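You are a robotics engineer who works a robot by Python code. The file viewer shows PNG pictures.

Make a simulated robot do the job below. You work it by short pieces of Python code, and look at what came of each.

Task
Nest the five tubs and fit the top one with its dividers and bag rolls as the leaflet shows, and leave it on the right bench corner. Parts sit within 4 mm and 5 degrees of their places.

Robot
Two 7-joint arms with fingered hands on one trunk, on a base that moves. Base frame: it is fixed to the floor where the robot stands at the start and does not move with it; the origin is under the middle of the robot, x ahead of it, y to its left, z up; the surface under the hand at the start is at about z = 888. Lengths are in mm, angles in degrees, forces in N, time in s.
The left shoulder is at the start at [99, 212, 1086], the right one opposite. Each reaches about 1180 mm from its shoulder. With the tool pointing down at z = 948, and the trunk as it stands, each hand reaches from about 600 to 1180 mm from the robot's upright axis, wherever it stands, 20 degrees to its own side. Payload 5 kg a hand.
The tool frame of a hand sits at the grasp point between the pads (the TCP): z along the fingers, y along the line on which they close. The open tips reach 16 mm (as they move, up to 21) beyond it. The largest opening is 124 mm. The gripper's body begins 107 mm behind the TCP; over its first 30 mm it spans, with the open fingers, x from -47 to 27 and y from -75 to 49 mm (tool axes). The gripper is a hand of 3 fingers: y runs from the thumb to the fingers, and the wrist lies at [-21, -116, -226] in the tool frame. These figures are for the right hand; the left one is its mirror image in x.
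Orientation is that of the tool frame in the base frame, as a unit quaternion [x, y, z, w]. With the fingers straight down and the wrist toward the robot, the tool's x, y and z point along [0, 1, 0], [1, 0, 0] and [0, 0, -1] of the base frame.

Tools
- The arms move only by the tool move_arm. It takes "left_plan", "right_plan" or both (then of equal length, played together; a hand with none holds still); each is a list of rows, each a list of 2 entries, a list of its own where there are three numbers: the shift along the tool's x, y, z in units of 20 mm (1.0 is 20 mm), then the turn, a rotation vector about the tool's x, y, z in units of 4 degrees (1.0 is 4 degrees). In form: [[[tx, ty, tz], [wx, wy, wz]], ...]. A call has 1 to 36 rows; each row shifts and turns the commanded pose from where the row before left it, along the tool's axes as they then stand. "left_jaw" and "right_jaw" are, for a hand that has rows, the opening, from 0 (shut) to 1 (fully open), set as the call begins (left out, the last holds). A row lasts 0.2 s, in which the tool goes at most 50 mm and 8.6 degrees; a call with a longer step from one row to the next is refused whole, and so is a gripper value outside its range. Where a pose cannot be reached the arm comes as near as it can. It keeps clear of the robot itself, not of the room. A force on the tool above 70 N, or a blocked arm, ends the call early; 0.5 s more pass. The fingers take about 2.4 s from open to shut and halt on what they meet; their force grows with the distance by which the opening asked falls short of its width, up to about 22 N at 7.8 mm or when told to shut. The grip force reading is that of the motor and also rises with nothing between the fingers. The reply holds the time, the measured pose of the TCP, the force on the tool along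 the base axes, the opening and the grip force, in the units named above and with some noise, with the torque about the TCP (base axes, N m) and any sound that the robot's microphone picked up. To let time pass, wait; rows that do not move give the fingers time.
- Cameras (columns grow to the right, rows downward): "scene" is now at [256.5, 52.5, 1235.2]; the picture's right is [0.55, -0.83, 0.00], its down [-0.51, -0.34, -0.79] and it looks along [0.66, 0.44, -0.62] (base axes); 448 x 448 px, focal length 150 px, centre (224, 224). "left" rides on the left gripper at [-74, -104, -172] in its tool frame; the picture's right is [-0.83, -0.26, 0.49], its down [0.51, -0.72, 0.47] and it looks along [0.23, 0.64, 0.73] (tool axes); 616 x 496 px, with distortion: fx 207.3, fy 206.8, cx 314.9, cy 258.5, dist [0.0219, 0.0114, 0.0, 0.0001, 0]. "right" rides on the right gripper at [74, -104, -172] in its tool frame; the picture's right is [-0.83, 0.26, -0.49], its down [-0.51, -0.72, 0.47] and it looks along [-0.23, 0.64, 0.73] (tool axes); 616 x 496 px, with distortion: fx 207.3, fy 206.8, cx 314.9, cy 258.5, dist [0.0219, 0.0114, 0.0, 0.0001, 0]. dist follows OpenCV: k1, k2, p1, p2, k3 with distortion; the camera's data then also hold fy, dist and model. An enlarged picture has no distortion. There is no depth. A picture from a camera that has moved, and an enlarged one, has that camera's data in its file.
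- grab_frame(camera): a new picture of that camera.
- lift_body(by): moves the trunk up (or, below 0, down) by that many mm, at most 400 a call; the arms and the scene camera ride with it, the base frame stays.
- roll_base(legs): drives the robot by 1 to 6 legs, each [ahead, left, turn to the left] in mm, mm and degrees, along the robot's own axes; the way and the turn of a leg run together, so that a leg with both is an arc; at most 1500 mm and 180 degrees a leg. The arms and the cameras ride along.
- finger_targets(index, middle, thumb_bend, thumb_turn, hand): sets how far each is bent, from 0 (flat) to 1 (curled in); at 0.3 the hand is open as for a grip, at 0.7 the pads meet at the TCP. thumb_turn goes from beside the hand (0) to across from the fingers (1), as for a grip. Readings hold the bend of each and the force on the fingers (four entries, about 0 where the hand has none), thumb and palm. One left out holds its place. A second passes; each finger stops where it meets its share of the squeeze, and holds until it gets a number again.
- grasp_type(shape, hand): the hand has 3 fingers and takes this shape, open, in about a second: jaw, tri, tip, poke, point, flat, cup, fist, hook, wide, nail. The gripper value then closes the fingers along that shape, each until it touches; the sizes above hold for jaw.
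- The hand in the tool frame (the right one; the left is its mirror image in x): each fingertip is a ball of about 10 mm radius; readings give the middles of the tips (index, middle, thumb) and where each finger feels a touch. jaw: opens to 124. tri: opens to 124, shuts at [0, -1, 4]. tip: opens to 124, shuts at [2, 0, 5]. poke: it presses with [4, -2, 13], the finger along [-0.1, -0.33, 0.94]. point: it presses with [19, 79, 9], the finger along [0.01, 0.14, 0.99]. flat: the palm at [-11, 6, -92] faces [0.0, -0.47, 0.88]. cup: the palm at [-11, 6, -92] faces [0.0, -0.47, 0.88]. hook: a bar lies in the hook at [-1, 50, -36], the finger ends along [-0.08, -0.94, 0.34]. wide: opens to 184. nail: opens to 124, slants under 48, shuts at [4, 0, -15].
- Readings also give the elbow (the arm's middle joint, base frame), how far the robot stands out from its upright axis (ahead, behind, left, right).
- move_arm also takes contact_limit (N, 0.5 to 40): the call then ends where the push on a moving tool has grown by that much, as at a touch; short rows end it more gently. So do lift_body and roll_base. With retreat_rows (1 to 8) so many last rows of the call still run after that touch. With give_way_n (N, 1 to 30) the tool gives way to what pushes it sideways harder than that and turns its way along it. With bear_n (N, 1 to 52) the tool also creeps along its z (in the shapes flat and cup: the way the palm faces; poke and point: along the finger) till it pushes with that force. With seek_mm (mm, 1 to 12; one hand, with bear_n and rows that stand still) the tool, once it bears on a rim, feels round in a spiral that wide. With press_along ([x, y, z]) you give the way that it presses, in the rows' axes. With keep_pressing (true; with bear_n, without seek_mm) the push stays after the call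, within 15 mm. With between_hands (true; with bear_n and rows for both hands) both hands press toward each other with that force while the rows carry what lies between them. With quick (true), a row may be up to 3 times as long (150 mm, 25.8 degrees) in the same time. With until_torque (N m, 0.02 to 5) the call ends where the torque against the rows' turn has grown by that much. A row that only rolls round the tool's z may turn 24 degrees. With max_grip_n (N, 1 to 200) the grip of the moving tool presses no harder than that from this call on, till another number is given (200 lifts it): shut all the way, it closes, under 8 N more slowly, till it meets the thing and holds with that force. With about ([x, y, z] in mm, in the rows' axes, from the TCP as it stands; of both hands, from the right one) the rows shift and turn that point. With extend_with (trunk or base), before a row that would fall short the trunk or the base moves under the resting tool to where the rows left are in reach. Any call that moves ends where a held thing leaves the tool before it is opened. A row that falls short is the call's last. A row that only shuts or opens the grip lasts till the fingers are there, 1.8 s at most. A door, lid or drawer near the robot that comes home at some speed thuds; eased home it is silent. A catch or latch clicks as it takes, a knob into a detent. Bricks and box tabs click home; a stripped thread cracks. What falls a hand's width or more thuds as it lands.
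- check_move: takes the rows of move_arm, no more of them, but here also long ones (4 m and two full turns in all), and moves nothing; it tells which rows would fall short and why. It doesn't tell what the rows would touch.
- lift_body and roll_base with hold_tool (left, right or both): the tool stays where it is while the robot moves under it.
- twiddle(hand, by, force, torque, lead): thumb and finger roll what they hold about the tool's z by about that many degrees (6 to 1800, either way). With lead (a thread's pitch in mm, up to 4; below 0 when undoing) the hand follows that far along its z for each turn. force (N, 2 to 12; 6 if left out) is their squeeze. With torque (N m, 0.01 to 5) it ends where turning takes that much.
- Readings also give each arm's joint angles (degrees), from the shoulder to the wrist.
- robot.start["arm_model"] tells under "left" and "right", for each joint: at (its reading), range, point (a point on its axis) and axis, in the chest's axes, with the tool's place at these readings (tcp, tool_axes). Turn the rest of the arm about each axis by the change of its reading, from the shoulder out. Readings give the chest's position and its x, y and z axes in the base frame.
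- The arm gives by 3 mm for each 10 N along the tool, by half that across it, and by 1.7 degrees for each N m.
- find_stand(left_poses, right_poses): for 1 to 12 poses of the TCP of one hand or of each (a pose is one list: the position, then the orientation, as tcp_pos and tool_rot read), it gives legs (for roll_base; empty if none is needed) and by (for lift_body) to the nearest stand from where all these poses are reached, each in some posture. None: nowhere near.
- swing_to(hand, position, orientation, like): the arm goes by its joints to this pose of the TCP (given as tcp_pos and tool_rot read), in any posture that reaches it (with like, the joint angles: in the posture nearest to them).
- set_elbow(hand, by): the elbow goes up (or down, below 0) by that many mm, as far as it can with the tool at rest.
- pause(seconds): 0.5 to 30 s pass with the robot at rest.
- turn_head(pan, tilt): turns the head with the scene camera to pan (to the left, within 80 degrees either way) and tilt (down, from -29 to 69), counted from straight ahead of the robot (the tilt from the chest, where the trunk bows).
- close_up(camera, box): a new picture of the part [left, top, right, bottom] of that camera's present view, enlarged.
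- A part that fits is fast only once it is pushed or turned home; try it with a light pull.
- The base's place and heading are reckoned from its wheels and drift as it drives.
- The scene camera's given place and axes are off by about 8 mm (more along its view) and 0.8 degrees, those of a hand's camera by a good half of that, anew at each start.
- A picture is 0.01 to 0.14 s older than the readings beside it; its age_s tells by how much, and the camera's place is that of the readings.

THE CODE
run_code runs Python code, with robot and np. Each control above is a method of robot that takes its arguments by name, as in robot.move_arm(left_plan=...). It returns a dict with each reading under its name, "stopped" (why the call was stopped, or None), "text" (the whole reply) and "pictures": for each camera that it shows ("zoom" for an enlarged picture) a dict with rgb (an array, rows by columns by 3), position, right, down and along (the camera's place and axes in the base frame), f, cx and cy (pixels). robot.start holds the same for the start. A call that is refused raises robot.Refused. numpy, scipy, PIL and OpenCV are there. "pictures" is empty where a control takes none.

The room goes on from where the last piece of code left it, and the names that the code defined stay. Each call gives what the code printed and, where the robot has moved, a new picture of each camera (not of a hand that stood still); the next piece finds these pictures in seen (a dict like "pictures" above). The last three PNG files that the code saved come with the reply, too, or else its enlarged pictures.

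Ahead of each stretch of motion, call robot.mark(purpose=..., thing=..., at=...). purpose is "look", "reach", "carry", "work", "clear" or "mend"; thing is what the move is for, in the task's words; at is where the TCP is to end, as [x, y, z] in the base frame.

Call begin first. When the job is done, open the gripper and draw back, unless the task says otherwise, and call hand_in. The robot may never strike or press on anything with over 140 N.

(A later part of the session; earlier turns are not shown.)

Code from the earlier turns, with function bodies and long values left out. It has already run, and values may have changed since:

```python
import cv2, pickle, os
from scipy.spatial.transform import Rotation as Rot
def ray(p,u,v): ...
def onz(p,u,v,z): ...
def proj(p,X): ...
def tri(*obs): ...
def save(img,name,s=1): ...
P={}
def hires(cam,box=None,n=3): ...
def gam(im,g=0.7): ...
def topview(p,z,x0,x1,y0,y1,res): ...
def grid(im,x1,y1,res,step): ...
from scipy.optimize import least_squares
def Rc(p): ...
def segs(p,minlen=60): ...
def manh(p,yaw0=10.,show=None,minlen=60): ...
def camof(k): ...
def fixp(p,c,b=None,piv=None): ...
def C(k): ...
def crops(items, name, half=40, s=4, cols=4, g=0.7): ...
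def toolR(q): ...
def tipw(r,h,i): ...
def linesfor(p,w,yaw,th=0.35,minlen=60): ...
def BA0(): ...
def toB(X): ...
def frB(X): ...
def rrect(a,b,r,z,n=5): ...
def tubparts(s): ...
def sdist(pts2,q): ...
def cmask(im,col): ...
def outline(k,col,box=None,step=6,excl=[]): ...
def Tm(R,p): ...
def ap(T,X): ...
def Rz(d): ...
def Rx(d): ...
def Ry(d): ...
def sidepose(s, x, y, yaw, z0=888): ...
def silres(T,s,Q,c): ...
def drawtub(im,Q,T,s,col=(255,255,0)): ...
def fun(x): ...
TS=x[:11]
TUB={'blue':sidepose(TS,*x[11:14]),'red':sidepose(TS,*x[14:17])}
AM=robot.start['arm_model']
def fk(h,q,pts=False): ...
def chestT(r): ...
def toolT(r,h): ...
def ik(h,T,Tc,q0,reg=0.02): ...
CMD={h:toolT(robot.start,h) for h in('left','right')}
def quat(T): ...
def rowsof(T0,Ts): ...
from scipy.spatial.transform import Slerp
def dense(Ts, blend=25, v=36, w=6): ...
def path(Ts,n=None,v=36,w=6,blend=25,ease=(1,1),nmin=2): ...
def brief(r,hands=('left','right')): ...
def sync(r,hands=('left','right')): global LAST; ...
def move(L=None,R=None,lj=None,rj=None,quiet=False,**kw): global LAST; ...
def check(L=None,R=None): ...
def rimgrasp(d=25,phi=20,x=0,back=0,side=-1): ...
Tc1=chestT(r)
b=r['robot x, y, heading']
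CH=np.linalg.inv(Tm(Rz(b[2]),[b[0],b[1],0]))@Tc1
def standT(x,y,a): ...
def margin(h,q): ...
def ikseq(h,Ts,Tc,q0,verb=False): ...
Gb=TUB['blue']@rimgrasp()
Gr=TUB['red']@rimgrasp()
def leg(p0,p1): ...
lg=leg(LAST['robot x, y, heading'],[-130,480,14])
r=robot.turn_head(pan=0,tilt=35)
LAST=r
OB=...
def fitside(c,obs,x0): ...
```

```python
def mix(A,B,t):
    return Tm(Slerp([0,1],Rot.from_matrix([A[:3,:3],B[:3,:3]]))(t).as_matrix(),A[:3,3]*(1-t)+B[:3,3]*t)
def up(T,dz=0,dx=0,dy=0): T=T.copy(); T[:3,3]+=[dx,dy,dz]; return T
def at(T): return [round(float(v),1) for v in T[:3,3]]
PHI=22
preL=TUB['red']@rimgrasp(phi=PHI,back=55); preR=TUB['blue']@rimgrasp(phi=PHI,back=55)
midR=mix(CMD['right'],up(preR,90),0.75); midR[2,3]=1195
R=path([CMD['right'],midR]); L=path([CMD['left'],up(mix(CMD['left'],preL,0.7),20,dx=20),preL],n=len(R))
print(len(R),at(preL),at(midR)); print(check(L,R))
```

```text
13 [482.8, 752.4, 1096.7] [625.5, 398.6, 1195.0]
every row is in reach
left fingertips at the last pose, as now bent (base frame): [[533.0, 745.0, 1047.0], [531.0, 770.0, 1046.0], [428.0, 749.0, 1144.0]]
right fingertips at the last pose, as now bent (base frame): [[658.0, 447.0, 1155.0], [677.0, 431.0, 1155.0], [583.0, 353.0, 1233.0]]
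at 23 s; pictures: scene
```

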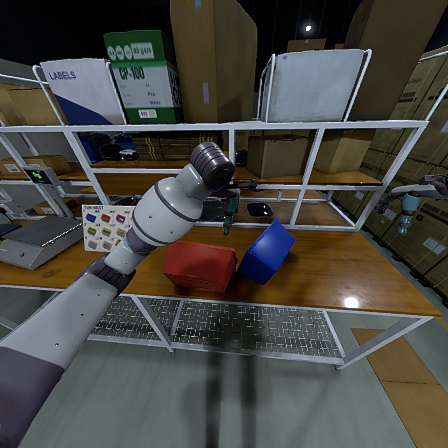

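```python
robot.mark(purpose='reach',thing='red tub and blue tub',at=at(preL))
r=move(L,R,lj=0.42,rj=0.42)
P['S5']=hires('scene',box=[130,130,330,300],n=2); P['L5']=hires('left',n=2); P['R5']=hires('right',n=2)
for k,n in [('S5','a.png'),('L5','b.png'),('R5','c.png')]:
    im=gam(P[k]).copy()
    for c in TUB: drawtub(im,C(k),TUB[c],TS)
    save(im,n)
```

```text
t 25.6 stopped: None | base [-127.0, 479.8, 14.5] out [805.0, 260.0, 538.0, 618.0] trunk [-525.0, 39.0]
  left tcp [482.2, 750.2, 1096.6] off [-0.59 -2.24 -0.12] 0.3deg F [0.6, -0.3, 0.4] M [0.0, 0.01, -0.04] w 53.3 gf 0.1 ff [0.1, 0.0, 0.0, 0.0, 0.0, 0.0]
    q [94.0, 33.5, -73.5, 90.0, 84.1, -103.9, 43.0] elbow [186.7, 1025.0, 1268.4] tips [[-7.8, 35.9, 5.1], [15.6, 35.9, 4.3], [0.0, -36.9, 2.9]]
  right tcp [625.0, 400.0, 1197.5] off [-0.53  1.41  2.5 ] 0.1deg F [0.1, 0.6, -0.5] M [-0.02, -0.01, 0.01] w 51.9 gf 0.0 ff [0.0, 0.1, 0.0, 0.1, 0.0, 0.0]
    q [105.0, 45.6, -76.6, 89.7, 84.4, -99.3, 7.4] elbow [388.4, 66.0, 1349.7] tips [[8.4, 36.0, 5.2], [-14.7, 37.4, 4.4], [0.1, -37.0, 4.2]]
  * left joints allow a turn about the tool's z of [110.0, -100.0]
  * right joints allow a turn about the tool's z of [130.0, -90.0]
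at 26 s; pictures: scene, right, left, a.png, b.png, c.png
```

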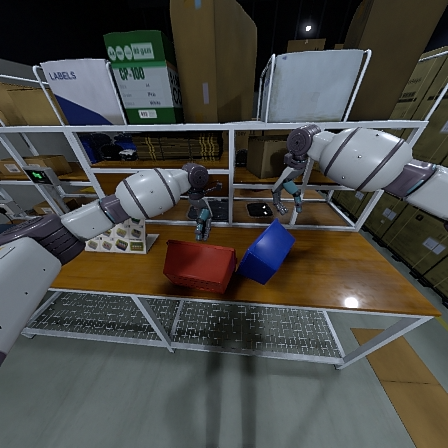

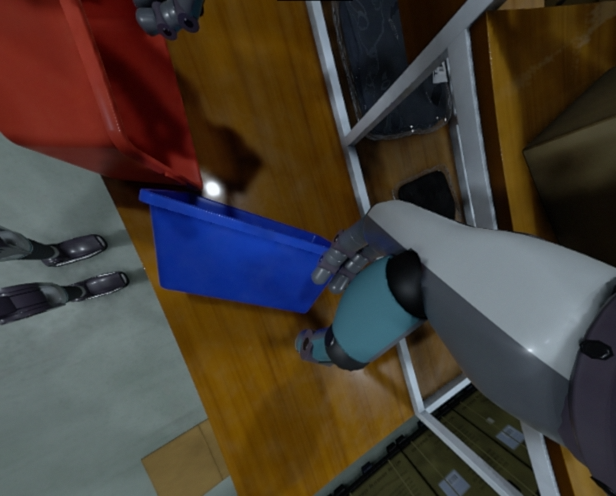

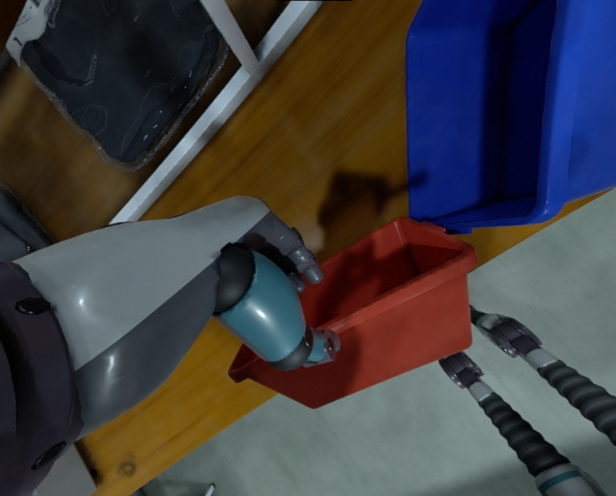

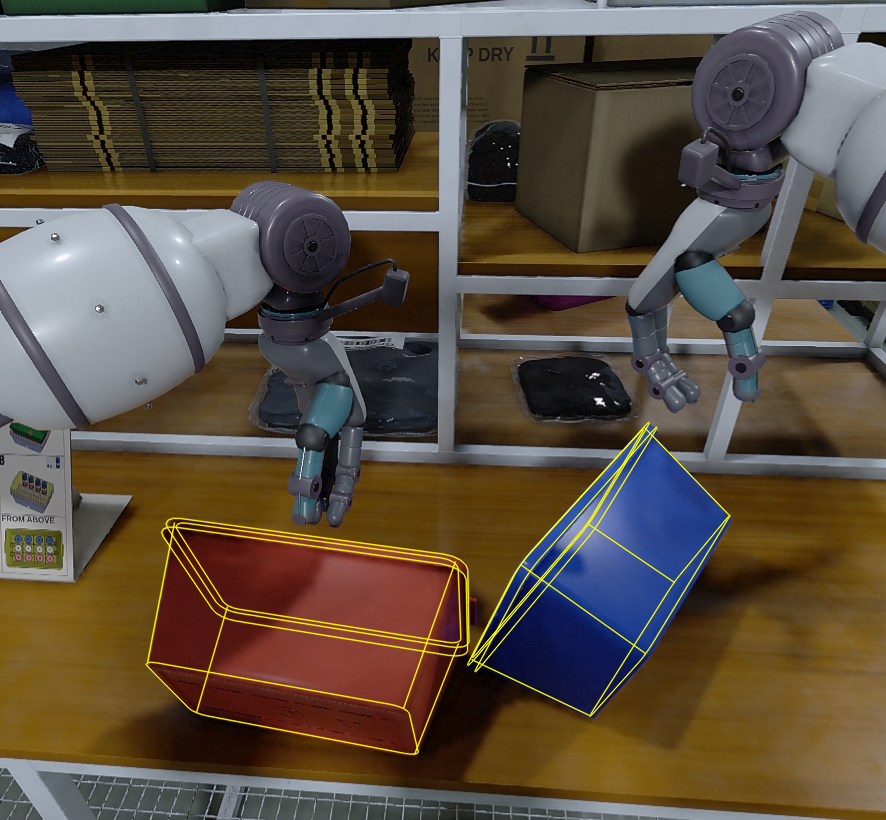

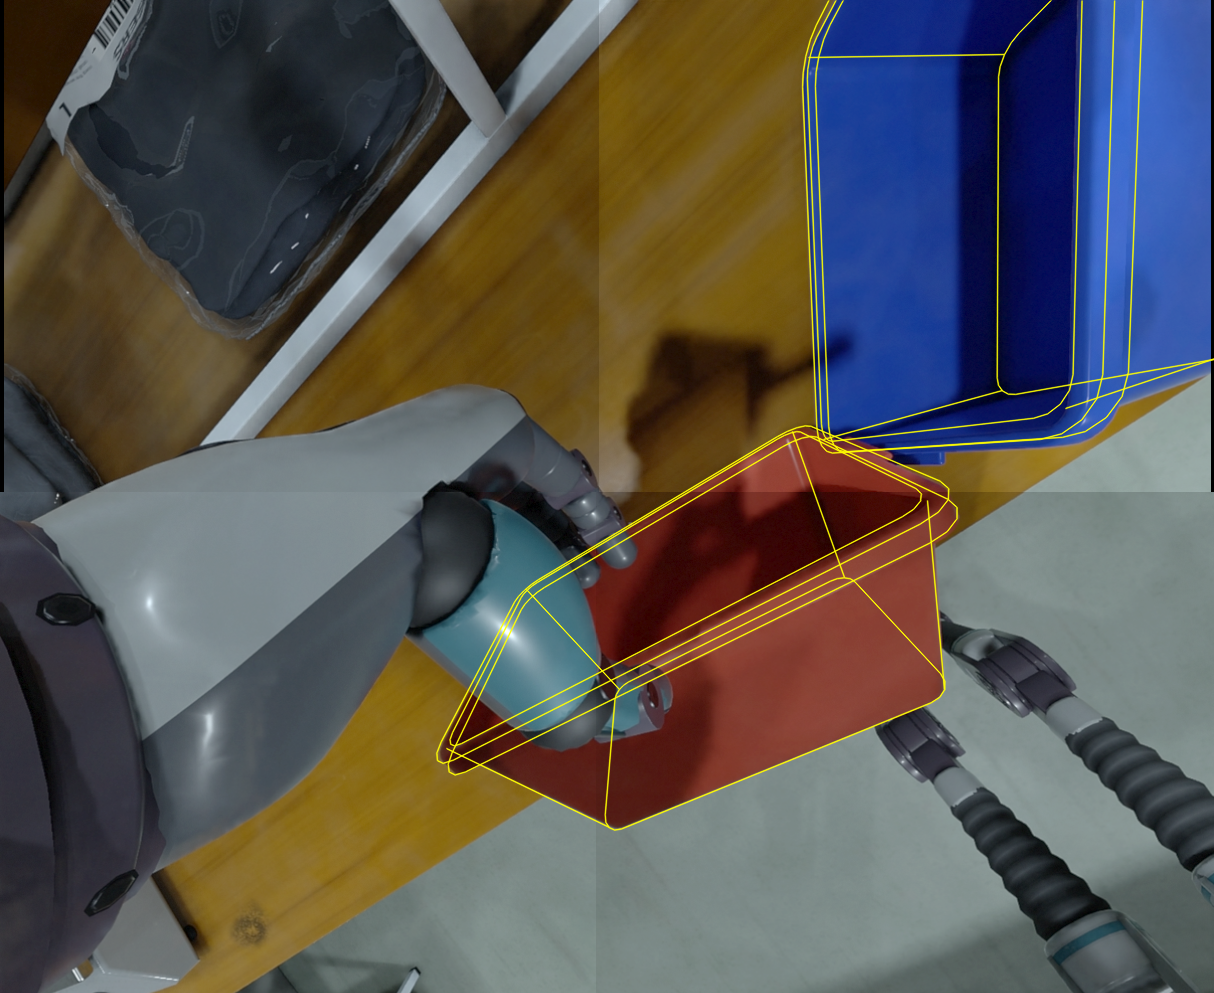

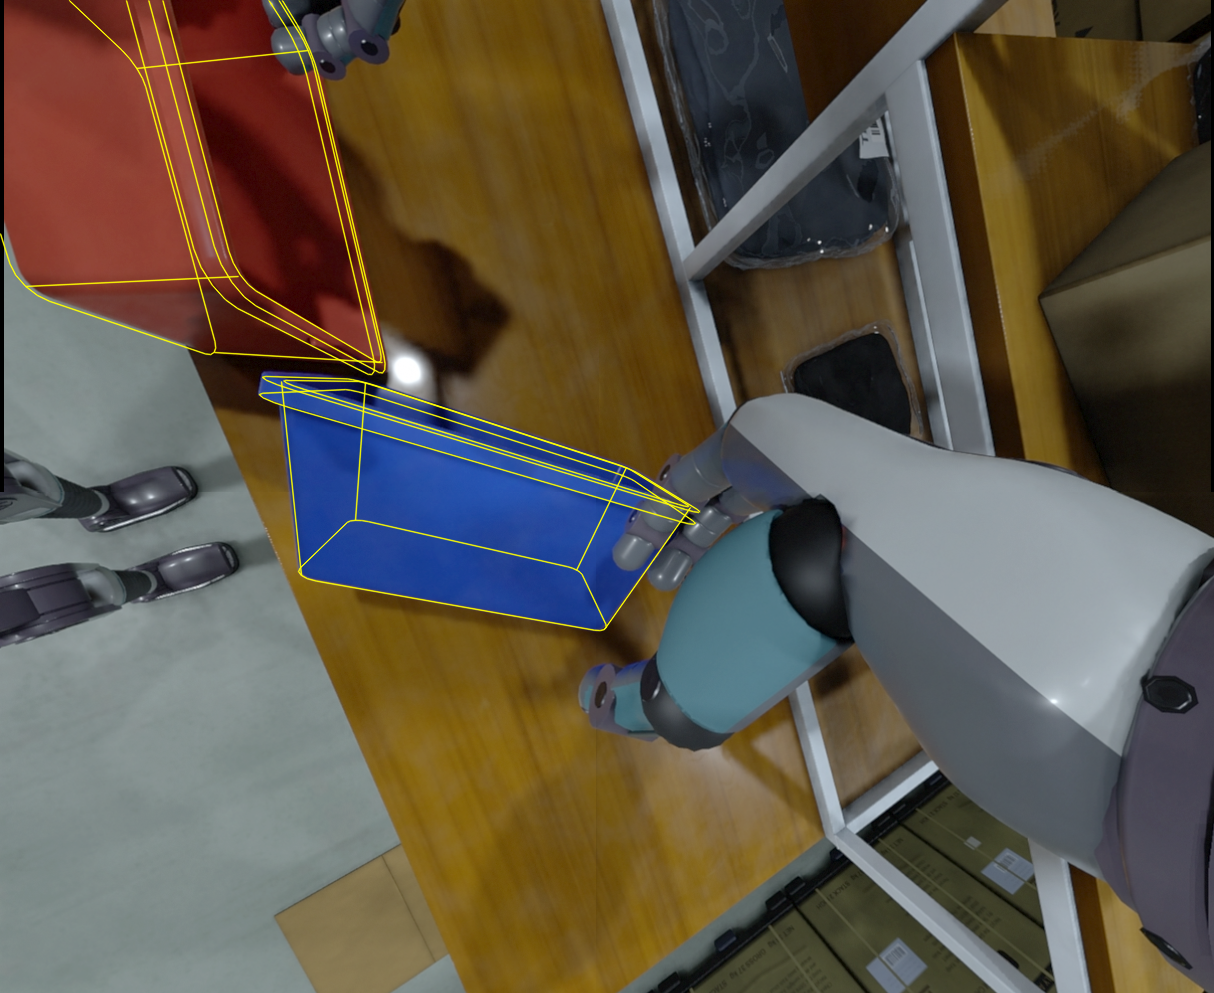

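```python
GL=TUB['red']@rimgrasp(phi=PHI); GR=TUB['blue']@rimgrasp(phi=PHI)
preR=TUB['blue']@rimgrasp(phi=PHI,back=50)
R=path([CMD['right'],up(preR,55),preR,GR],v=26,blend=18); L=path([CMD['left'],GL],v=15)
print(len(R),len(L)); t=check(L+[L[-1]]*(len(R)-len(L)),R); print(t)
if t.startswith('every'):
    robot.mark(purpose='reach',thing='red tub and blue tub',at=at(GR))
    r=move(L,R)
    P['S6']=hires('scene',box=[160,150,310,300],n=2)
    save(gam(P['S6']),'a.png')
```

```text
12 7
every row is in reach
left fingertips at the last pose, as now bent (base frame): [[456.0, 742.0, 1046.0], [455.0, 765.0, 1045.0], [403.0, 748.0, 1096.0]]
right fingertips at the last pose, as now bent (base frame): [[596.0, 497.0, 1046.0], [618.0, 488.0, 1046.0], [582.0, 445.0, 1096.0]]
t 28.5 stopped: None | base [-126.9, 479.9, 14.5] out [813.0, 260.0, 569.0, 549.0] trunk [-525.0, 39.0]
  left tcp [432.8, 751.0, 1072.7] off [-0.51  1.12 -0.14] 0.2deg F [0.6, 0.0, 0.4] M [-0.01, -0.01, -0.01] w 53.3 gf 0.1 ff [0.1, 0.1, 0.1, 0.1, 0.1, 0.0]
    q [91.5, 38.2, -74.1, 99.0, 84.2, -102.3, 47.3] elbow [157.5, 1052.5, 1255.5] tips [[-7.8, 35.9, 5.1], [15.6, 35.9, 4.3], [0.0, -36.9, 2.9]]
  right tcp [595.4, 473.6, 1075.1] off [0.82 0.94 2.26] 0.1deg F [-0.8, 0.2, -1.0] M [-0.02, -0.01, 0.01] w 51.9 gf 0.2 ff [0.0, 0.1, 0.1, 0.0, 0.0, 0.0]
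    q [98.7, 35.8, -82.6, 85.7, 84.2, -98.4, -2.2] elbow [416.8, 143.1, 1299.1] tips [[8.4, 36.0, 5.2], [-14.7, 37.4, 4.4], [0.1, -37.0, 4.2]]
  * left joints allow a turn about the tool's z of [130.0, -110.0]
  * right joints allow a turn about the tool's z of [140.0, -80.0]
at 28 s; pictures: scene, right, left, a.png
```

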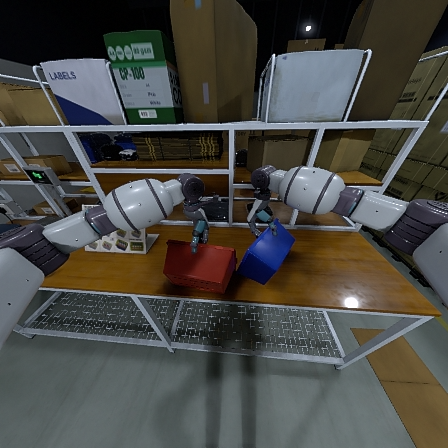

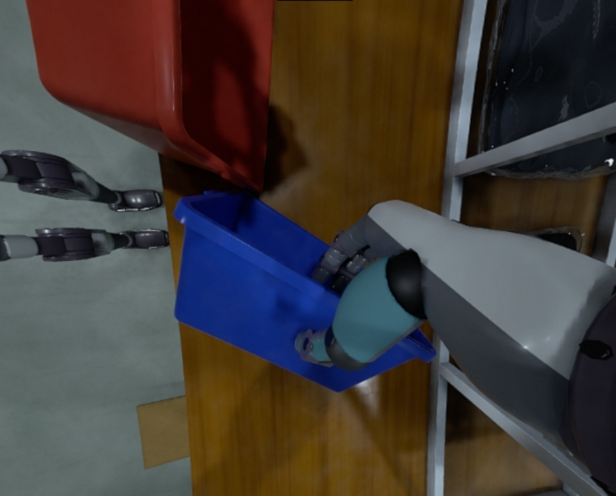

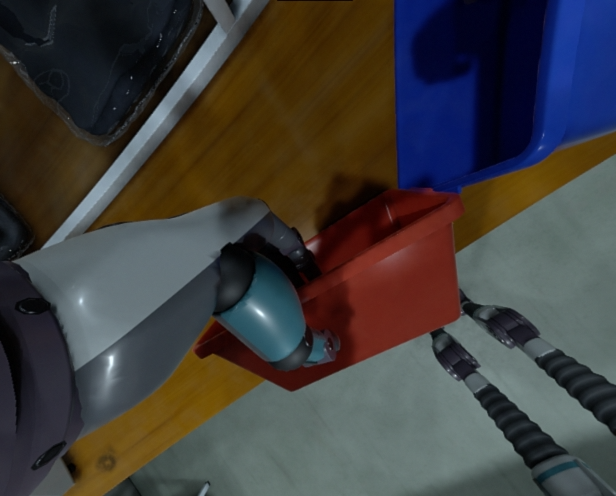

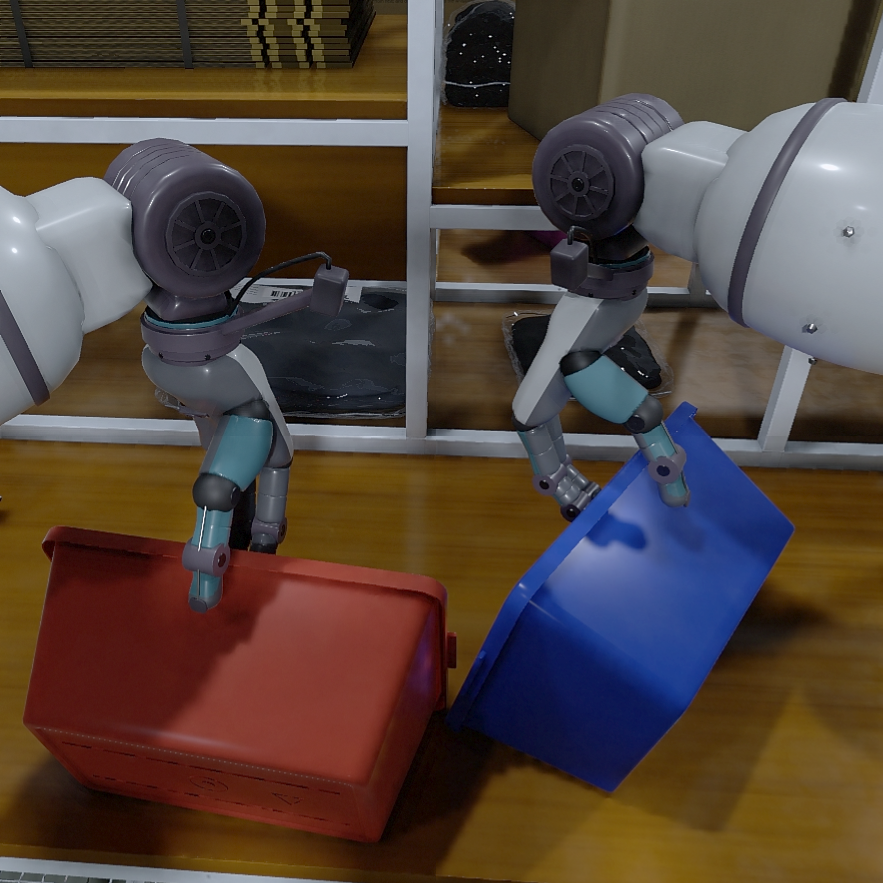

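```python
robot.mark(purpose='reach',thing='red tub and blue tub',at=at(GR))
r=move([CMD['left']],[CMD['right']],lj=0,rj=0)
P['S7']=hires('scene',box=[160,150,310,300],n=2)
save(gam(P['S7']),'a.png')
```

```text
t 31.0 stopped: None | base [-127.0, 479.9, 14.5] out [813.0, 260.0, 568.0, 548.0] trunk [-525.0, 39.0]
  left tcp [432.9, 749.7, 1073.9] off [-0.41 -0.18  1.06] 0.1deg F [-0.6, -0.4, 0.4] M [0.02, 0.19, 0.03] w 0.2 gf 22.3 ff [12.1, 2.5, 0.0, 0.1, 14.5, 0.0]
    q [91.5, 38.1, -74.1, 99.0, 84.3, -102.4, 47.4] elbow [157.5, 1052.5, 1255.5] tips [[-8.2, 6.7, 5.2], [16.5, 8.2, 4.1], [0.4, -11.8, 3.1]]
  right tcp [592.4, 473.4, 1076.0] off [-2.18  0.74  3.16] 0.4deg F [0.2, 0.9, 0.3] M [-0.24, 0.05, -0.04] w 0.1 gf 22.6 ff [16.9, 4.2, 0.0, 0.0, 21.7, 0.0]
    q [98.7, 35.7, -82.7, 85.5, 84.2, -98.7, -2.1] elbow [415.4, 143.1, 1303.1] tips [[5.8, 5.4, 4.8], [-16.1, 7.7, 3.7], [-0.8, -12.0, 3.2]]
  * left_mean force [-0.1, 0.2, 0.05]
  * left_touch [[-7.9, -1.2, 2.1], [16.3, 0.0, 0.9], [0.4, -3.8, 6.1]]
  * right_mean force [-0.21, -0.12, -0.01]
  * right_touch [[6.1, -0.8, 3.4], [-15.7, -0.3, 1.5], [-0.1, -4.9, 6.3]]
  * left joints allow a turn about the tool's z of [130.0, -110.0]
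  * right joints allow a turn about the tool's z of [140.0, -80.0]
at 31 s; pictures: scene, right, left, a.png
```

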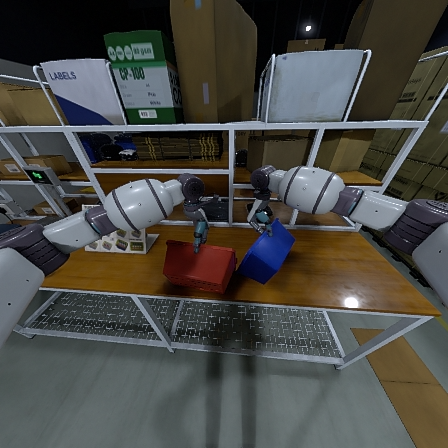

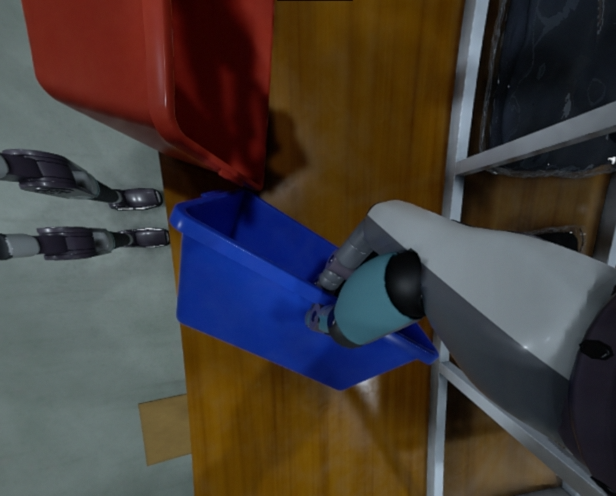

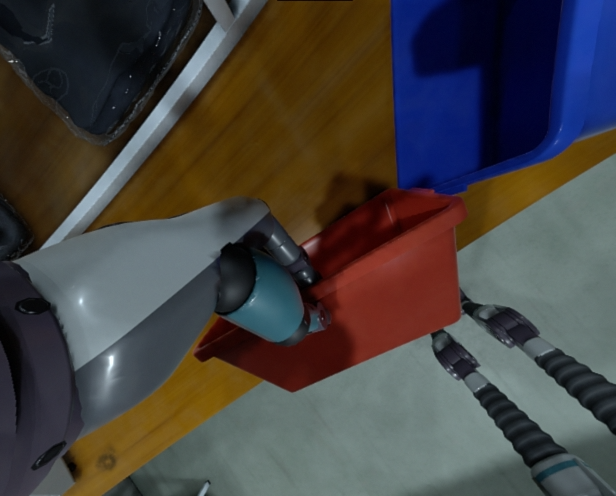

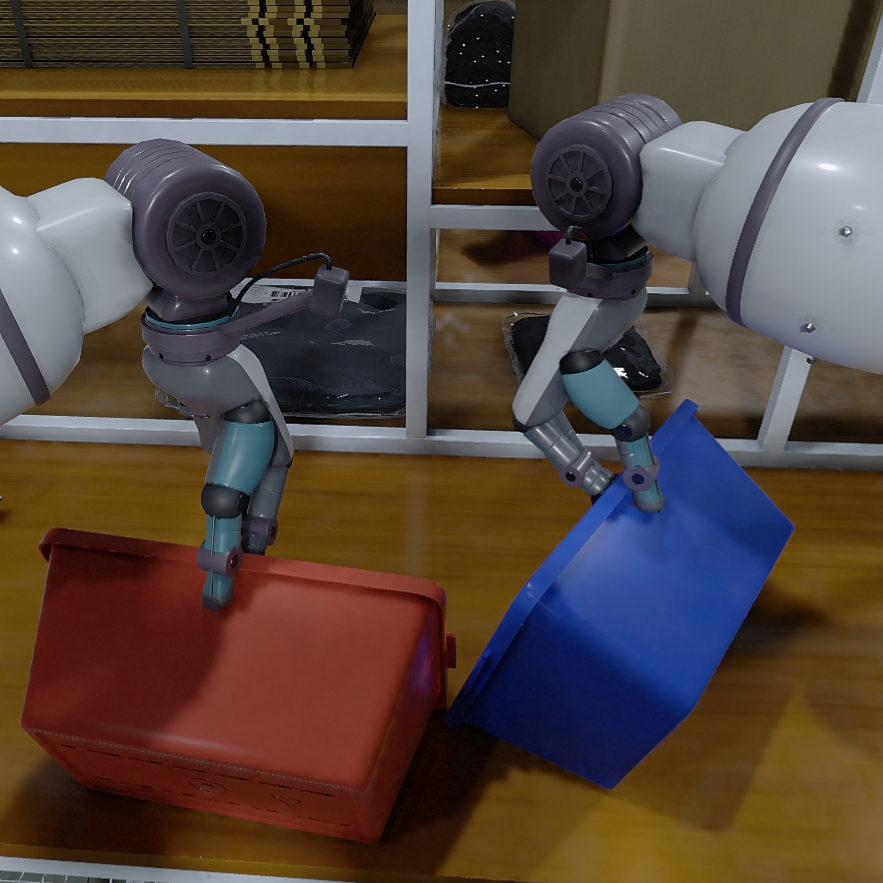

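```python
print(onz(C('S5'),72,582,888),onz(C('S5'),132,497,888))
b=LAST['robot x, y, heading']; B=standT(*b)
print(ap(np.linalg.inv(B),onz(C('S5'),72,582,888)),ap(np.linalg.inv(B),onz(C('S5'),132,497,888)))
GT=rimgrasp(phi=PHI)
upL=B@Tm(Rz(-90),[750,160,955]); upR=B@Tm(Rz(-90),[750,-200,955])
def tubpath(T0,T1,ts,lift=40):
    return [up(mix(T0,T1,t),lift*np.sin(np.pi*min(t*2.5,1)/2)*(1-t)) for t in ts]
ts=np.linspace(0,1,21)
TL=tubpath(TUB['red'],upL,ts); TR=tubpath(TUB['blue'],upR,ts)
V=np.vstack(tubparts(TS))
from scipy.spatial.distance import cdist
def dens(s):
    a0,b0,a1,b1,H,w,hl=s[:7]; out=[]
    for z in np.linspace(0,H,8):
        a=a0+(a1-a0)*z/H+(w+6 if z>H-12 else 0); bb=b0+(b1-b0)*z/H+(w if z>H-12 else 0)
        q=rrect(a,bb,15,z); q=np.vstack([q,q[:1]])
        for p0,p1 in zip(q[:-1],q[1:]):
            n=max(1,int(np.linalg.norm(p1-p0)/10)); out+=list(p0+(p1-p0)*np.arange(n)[:,None]/n)
    return np.array(out)
VD=dens(TS)
for t,a,c in list(zip(ts,TL,TR))[::2]:
    print('%.2f'%t,round(ap(a,V)[:,2].min()),round(ap(c,V)[:,2].min()),'gap',round(cdist(ap(a,VD),ap(c,VD)).min()),at(a@GT),at(c@GT))
L=path([CMD['left']]+[T@GT for T in TL[2:]],w=5); R=path([CMD['right']]+[T@GT for T in TR[2:]],w=5); print(len(L),len(R))
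L=path([CMD['left']]+[T@GT for T in TL[2:]],n=len(R))
print(check(L,R))
```

```text
[ 495.65 1119.29  888.  ] [ 665.89 1145.53  888.  ]
[762.9  463.12 888.  ] [934.29 445.9  888.  ]
0.00 888 888 gap 11 [433.3, 749.9, 1072.8] [594.6, 472.7, 1072.8]
0.10 904 899 gap 9 [438.3, 756.4, 1096.0] [596.1, 467.4, 1095.4]
0.20 916 908 gap 8 [442.1, 762.5, 1112.2] [595.9, 462.2, 1111.1]
0.30 924 913 gap 9 [445.2, 768.2, 1120.4] [594.0, 457.1, 1119.0]
0.40 927 915 gap 9 [447.8, 773.5, 1121.2] [590.9, 452.6, 1119.6]
0.50 930 917 gap 9 [450.2, 778.4, 1117.4] [586.6, 448.9, 1115.8]
0.60 933 921 gap 13 [452.8, 783.1, 1111.2] [581.6, 446.3, 1109.6]
0.70 938 928 gap 16 [455.8, 787.4, 1102.6] [576.2, 445.0, 1101.2]
0.80 943 935 gap 18 [459.7, 791.7, 1091.8] [570.8, 445.3, 1090.6]
0.90 949 945 gap 28 [464.6, 795.7, 1078.7] [565.6, 447.3, 1078.0]
1.00 955 955 gap 42 [470.8, 799.8, 1063.6] [561.0, 451.2, 1063.6]
19 22
every row is in reach
left fingertips at the last pose, as now bent (base frame): [[480.0, 793.0, 1063.0], [475.0, 817.0, 1065.0], [462.0, 797.0, 1055.0]]
right fingertips at the last pose, as now bent (base frame): [[566.0, 459.0, 1063.0], [572.0, 438.0, 1065.0], [553.0, 449.0, 1056.0]]
at 31 s; pictures: scene
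```

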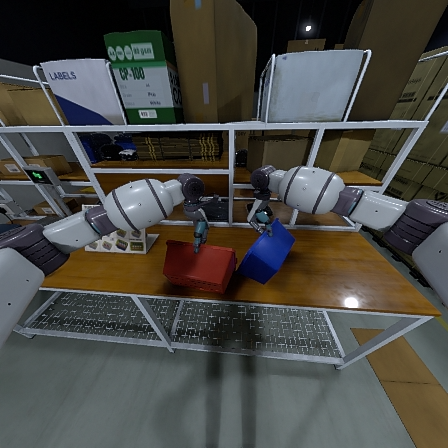

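```python
ey=B[:3,1]
upL=B@Tm(Rz(-90),[750,190,955]); upR=B@Tm(Rz(-90),[750,-195,955])
def tubpath(T0,T1,ts,lift,side):
    out=[]
    for t in ts:
        k=np.sin(np.pi*min(t*2.5,1)/2)*(1-t); k2=np.sin(np.pi*min(max(t-0.04,0)*3,1)/2)*(1-t)
        out.append(up(mix(T0,T1,t),lift*k,*(ey[:2]*side*k2)))
    return out
TL=tubpath(TUB['red'],upL,ts,50,15); TR=tubpath(TUB['blue'],upR,ts,60,-45)
print([round(cdist(ap(a,VD),ap(c,VD)).min()) for a,c in zip(TL,TR)])
R=path([CMD['right']]+[T@GT for T in TR[1:10]],w=4.5,v=22,blend=10); L=path([CMD['left']]+[T@GT for T in TL[1:10]],n=len(R),blend=10)
t=check(L,R); print(len(R),t[:200])
if t.startswith('every'):
    robot.mark(purpose='carry',thing='red tub and blue tub',at=at(R[-1]))
    r=move(L,R)
    P['S8']=hires('scene',box=[150,150,320,300],n=2)
    im=gam(P['S8']).copy()
    for h in('left','right'): drawtub(im,C('S8'),toolT(r,h)@np.linalg.inv(GT),TS)
    save(im,'a.png')
```

```text
[11, 12, 19, 25, 29, 32, 33, 33, 33, 33, 33, 34, 35, 37, 40, 43, 47, 51, 56, 61, 67]
12 every row is in reach
left fingertips at the last pose, as now bent (base frame): [[449.0, 790.0, 1119.0], [448.0, 814.0, 1121.0], [431.0, 795.0, 1124.0]]
right fingertips at the last pose, as now ben
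t 33.9 stopped: None | base [-127.0, 479.9, 14.5] out [756.0, 260.0, 653.0, 679.0] trunk [-525.0, 39.0]
  left tcp [442.0, 797.5, 1126.2] off [-1.55  0.46  1.09] 0.3deg F [0.4, -0.5, -1.8] M [-0.02, 0.12, -0.01] w 0.2 gf 22.2 ff [14.4, 6.1, 0.1, 0.0, 19.6, 0.1]
    q [91.9, 51.8, -70.3, 120.2, 62.0, -88.4, 56.8] elbow [65.0, 1116.2, 1279.2] tips [[-7.9, 4.9, 5.0], [16.5, 8.2, 4.1], [0.4, -11.3, 3.7]]
  right tcp [594.4, 428.5, 1130.7] off [-0.08 -0.3   1.71] 0.2deg F [-0.3, 0.2, -3.2] M [-0.06, 0.1, 0.02] w 0.1 gf 21.9 ff [14.8, 6.0, 0.1, 0.0, 20.0, 0.1]
    q [95.9, 56.5, -74.3, 111.9, 68.0, -77.1, 24.6] elbow [337.3, -8.2, 1302.5] tips [[5.8, 5.4, 4.8], [-15.8, 7.9, 4.6], [-0.7, -11.4, 2.3]]
  * left_touch [[-7.8, -1.0, 3.0], [17.0, 0.8, 2.2], [-0.1, -3.2, 5.9]]
  * right_touch [[5.2, -1.2, 2.5], [-17.3, 1.3, 1.6], [-1.5, -4.2, 4.2]]
  * left joints allow a turn about the tool's z of [220.0, -120.0]
  * right joints allow a turn about the tool's z of [150.0, -190.0]
at 34 s; pictures: scene, right, left, a.png
```

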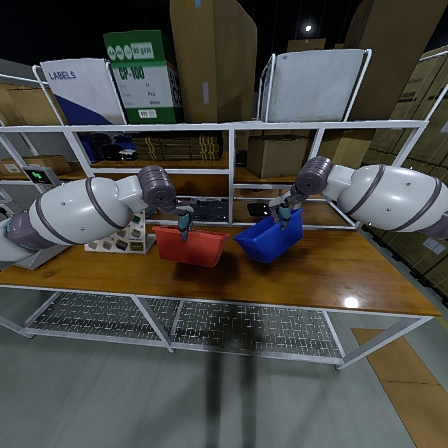

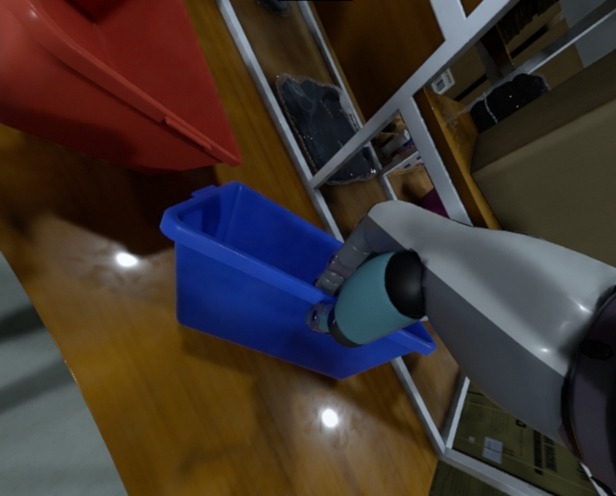

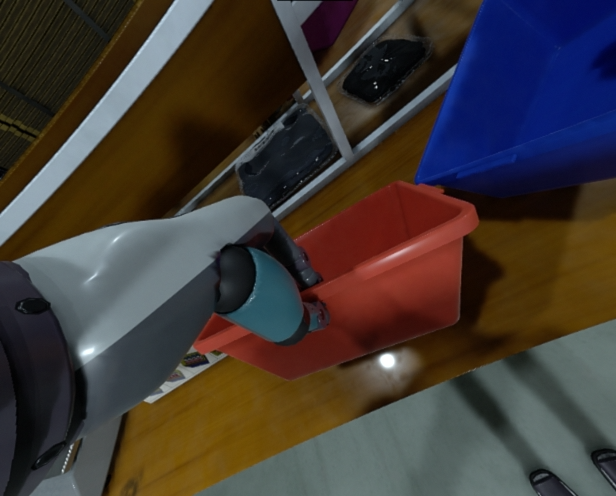

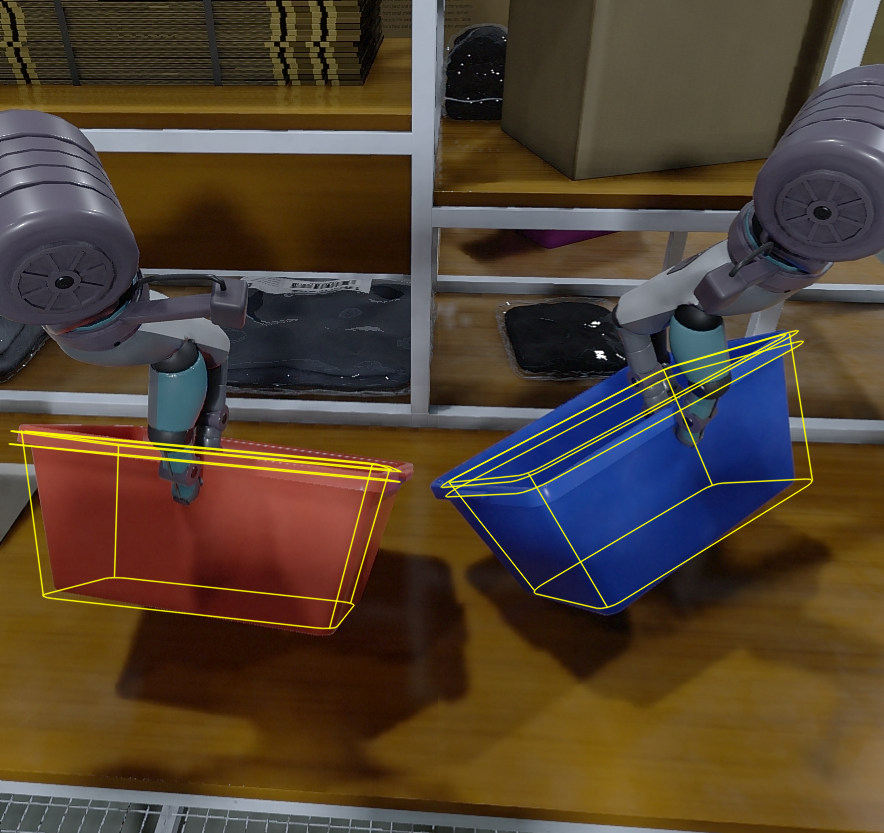

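```python
R=path([CMD['right']]+[T@GT for T in TR[10:]],w=5,v=25,blend=10); L=path([CMD['left']]+[T@GT for T in TL[10:]],n=len(R),blend=10)
t=check(L,R); print(len(R),t[:100])
if t.startswith('every'):
    robot.mark(purpose='carry',thing='red tub and blue tub',at=at(R[-1]))
    r=move(L,R)
    P['S9']=hires('scene',box=[140,160,320,310],n=2); P['L9']=hires('left',n=2); P['R9']=hires('right',n=2)
    im=gam(P['S9']).copy()
    for h in('left','right'): drawtub(im,C('S9'),toolT(r,h)@np.linalg.inv(GT),TS)
    save(im,'a.png')
```

```text
13 every row is in reach
left fingertips at the last pose, as now bent (base frame): [[472.0, 822.0, 10
t 37.0 stopped: None | base [-127.0, 479.9, 14.5] out [699.0, 260.0, 694.0, 700.0] trunk [-525.0, 39.0]
  left tcp [463.2, 828.8, 1063.4] off [-0.11 -0.02 -0.15] 0.3deg F [-0.1, 0.2, -2.6] M [-0.04, 0.18, -0.01] w 0.2 gf 22.1 ff [14.9, 6.4, 0.0, 0.1, 21.8, 0.1]
    q [73.3, 61.1, -76.4, 133.0, 0.2, -70.8, 83.1] elbow [-31.2, 1136.9, 1210.3] tips [[-7.9, 4.9, 5.0], [16.5, 8.2, 4.1], [0.4, -11.3, 3.7]]
  right tcp [560.2, 456.9, 1064.9] off [0.49 0.82 1.35] 0.1deg F [1.1, 0.9, -2.6] M [-0.09, 0.2, 0.0] w 0.1 gf 21.8 ff [16.4, 6.1, 0.0, 0.1, 23.2, 0.0]
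    q [71.1, 62.2, -74.0, 133.3, 0.1, -70.3, 82.7] elbow [273.7, -54.4, 1207.7] tips [[5.8, 5.4, 4.8], [-16.7, 9.2, 5.5], [-0.7, -11.4, 2.3]]
  * left_touch [[-8.1, -0.8, 3.3], [16.6, 0.7, 1.7], [0.0, -3.9, 5.9]]
  * right_touch [[5.0, -1.5, 3.5], [-16.9, 2.2, 1.1], [-0.6, -4.3, 5.9]]
  * left joints allow a turn about the tool's z of [290.0, -50.0]
  * right joints allow a turn about the tool's z of [50.0, -290.0]
at 37 s; pictures: scene, right, left, a.png
```

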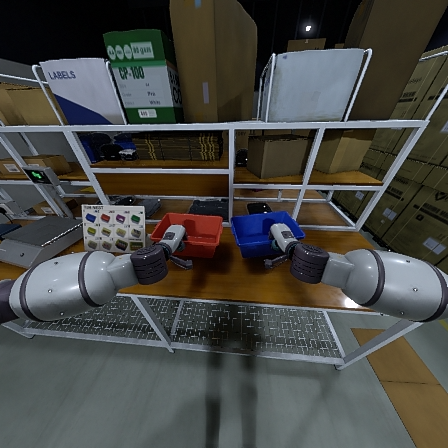

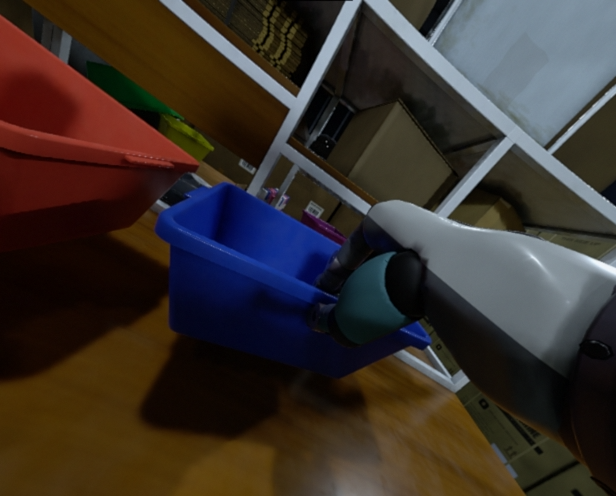

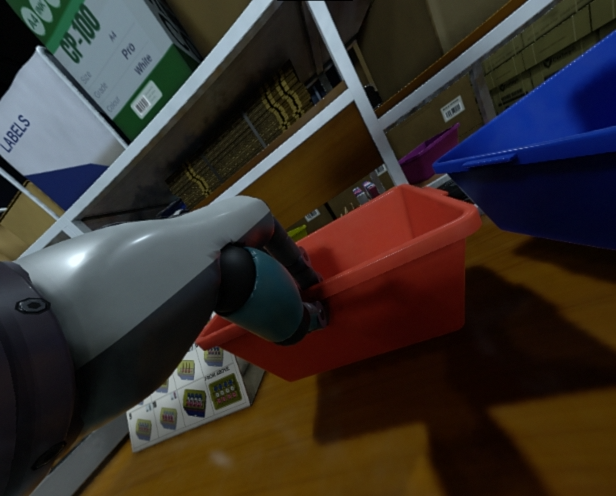

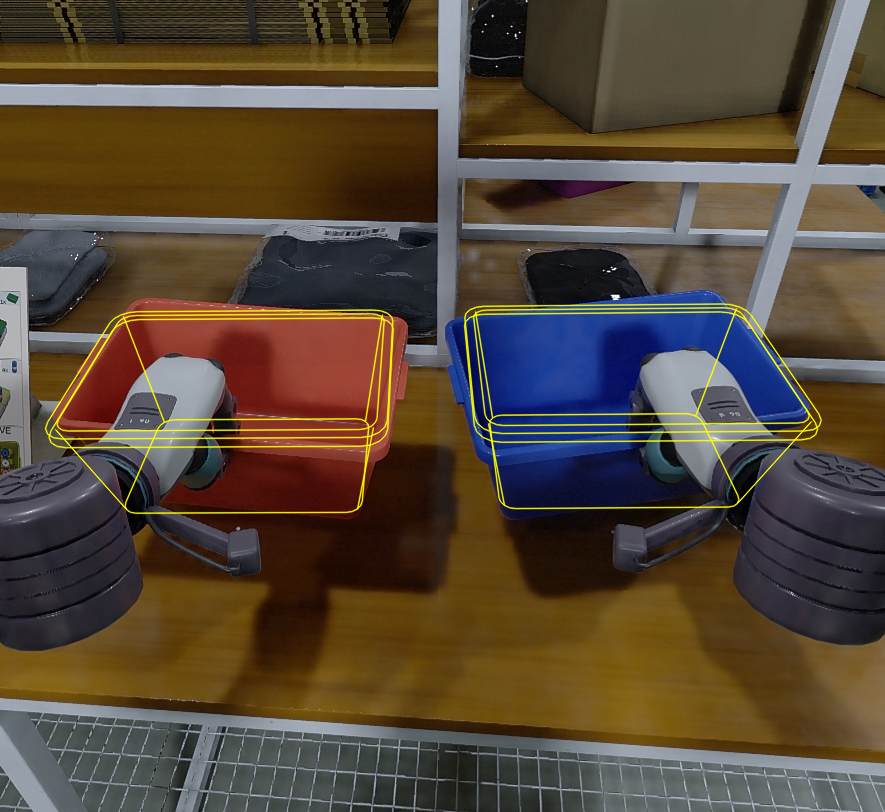

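```python
P['Sleaf']=hires('scene',box=[76,192,151,267],n=1)
save(gam(P['Sleaf'],0.9),'a.png',2.5)
P['Lleaf']=hires('left',box=[125,335,255,455],n=2)
save(gam(P['Lleaf'],0.8),'b.png')
# rectify the plan view from the first close look
src=np.float32([[1033,660],[1319,446],[1597,622],[1316,822]])
Wd,Hd=900,900
Mh=cv2.getPerspectiveTransform(src,np.float32([[0,0],[Wd,0],[Wd,Hd],[0,Hd]]))
print(type(L))
```

```text
<class 'list'>
at 37 s; pictures: a.png, b.png
```

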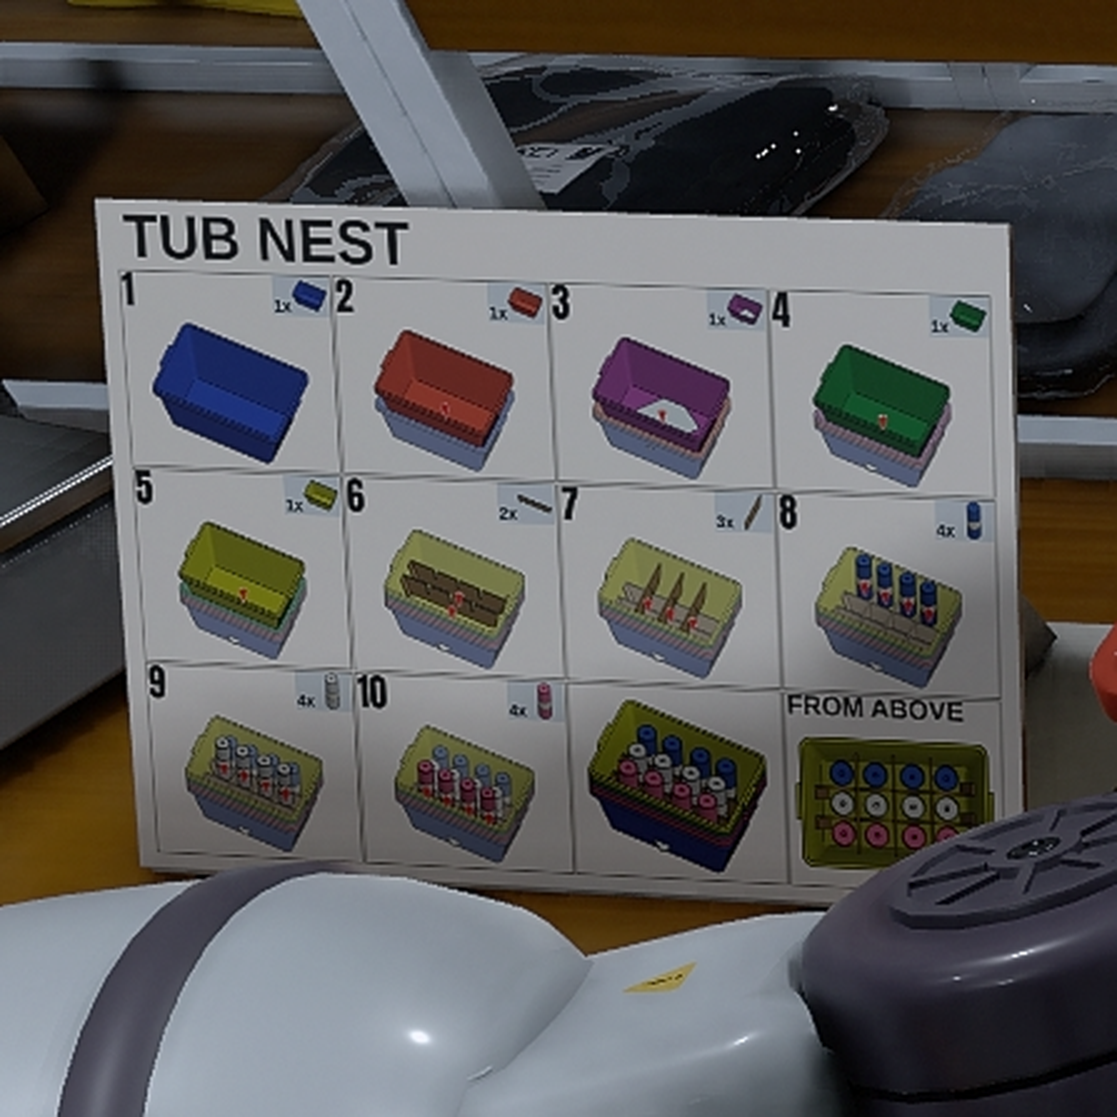

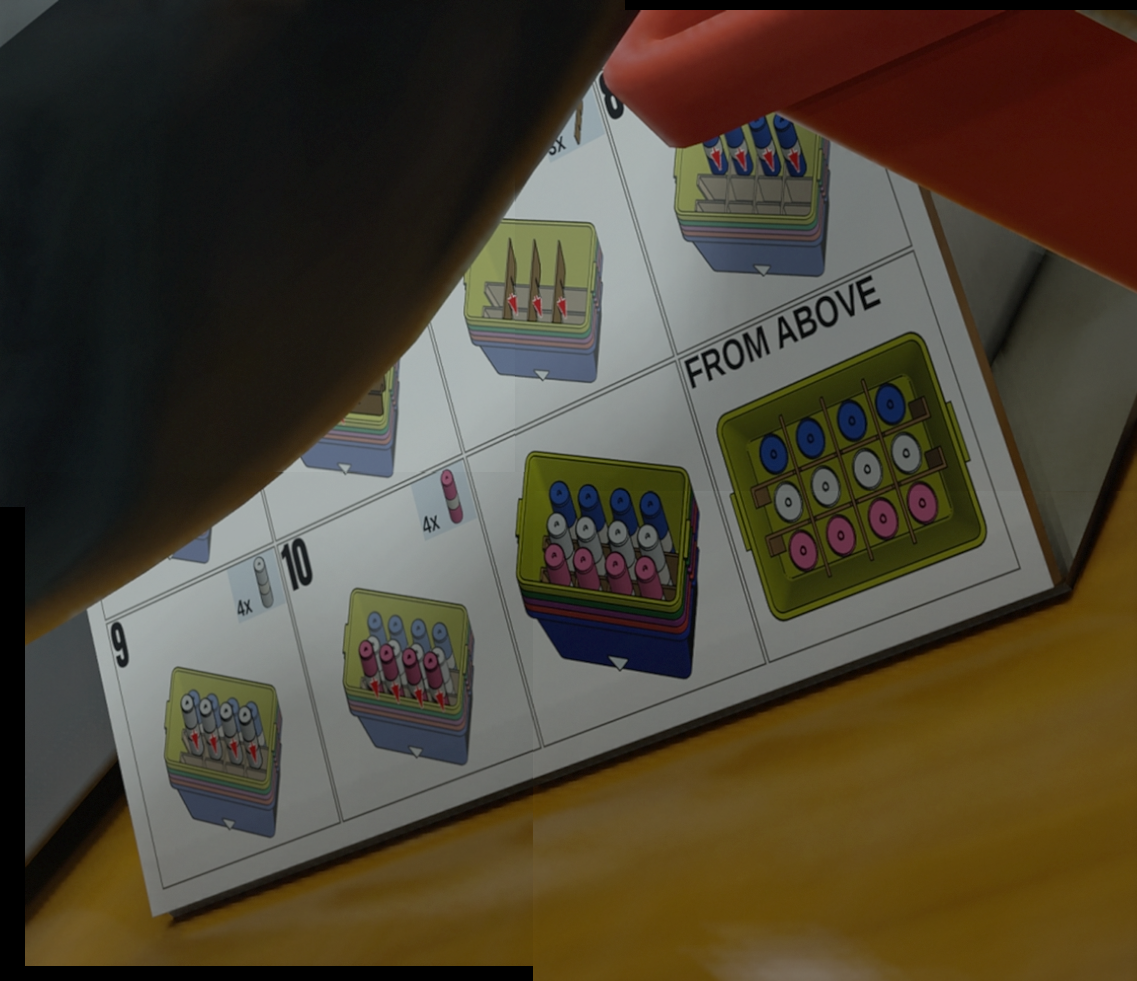

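```python
Q=P['Lleaf']
Z=hires('left',box=[195,360,255,420],n=1); P['Lplan']=Z
def xf(Qa,Qb,uv):
    uv=np.array(uv,float); return np.stack([(uv[:,0]-Qa['cx'])/Qa['f']*Qb['f']+Qb['cx'],(uv[:,1]-Qa['cy'])/Qa['f']*Qb['f']+Qb['cy']],1)
src=xf(Q,Z,[[678,360],[913,251],[1020,568],[769,662]]).astype(np.float32)
Mh=cv2.getPerspectiveTransform(src,np.float32([[0,0],[1100,0],[1100,1100],[0,1100]]))
im=cv2.warpPerspective(gam(Z,0.55),Mh,(1100,1100),flags=cv2.INTER_CUBIC)
save(im,'a.png')
print(sorted(os.listdir('.'))[:40], len(os.listdir('.')))
```

```text
['.link', '.mark', '.new', '.shown', 'a.png', 'b.png', 'c.png', 'now.json', 'pics', 'printed.txt'] 10
at 37 s; pictures: a.png
```

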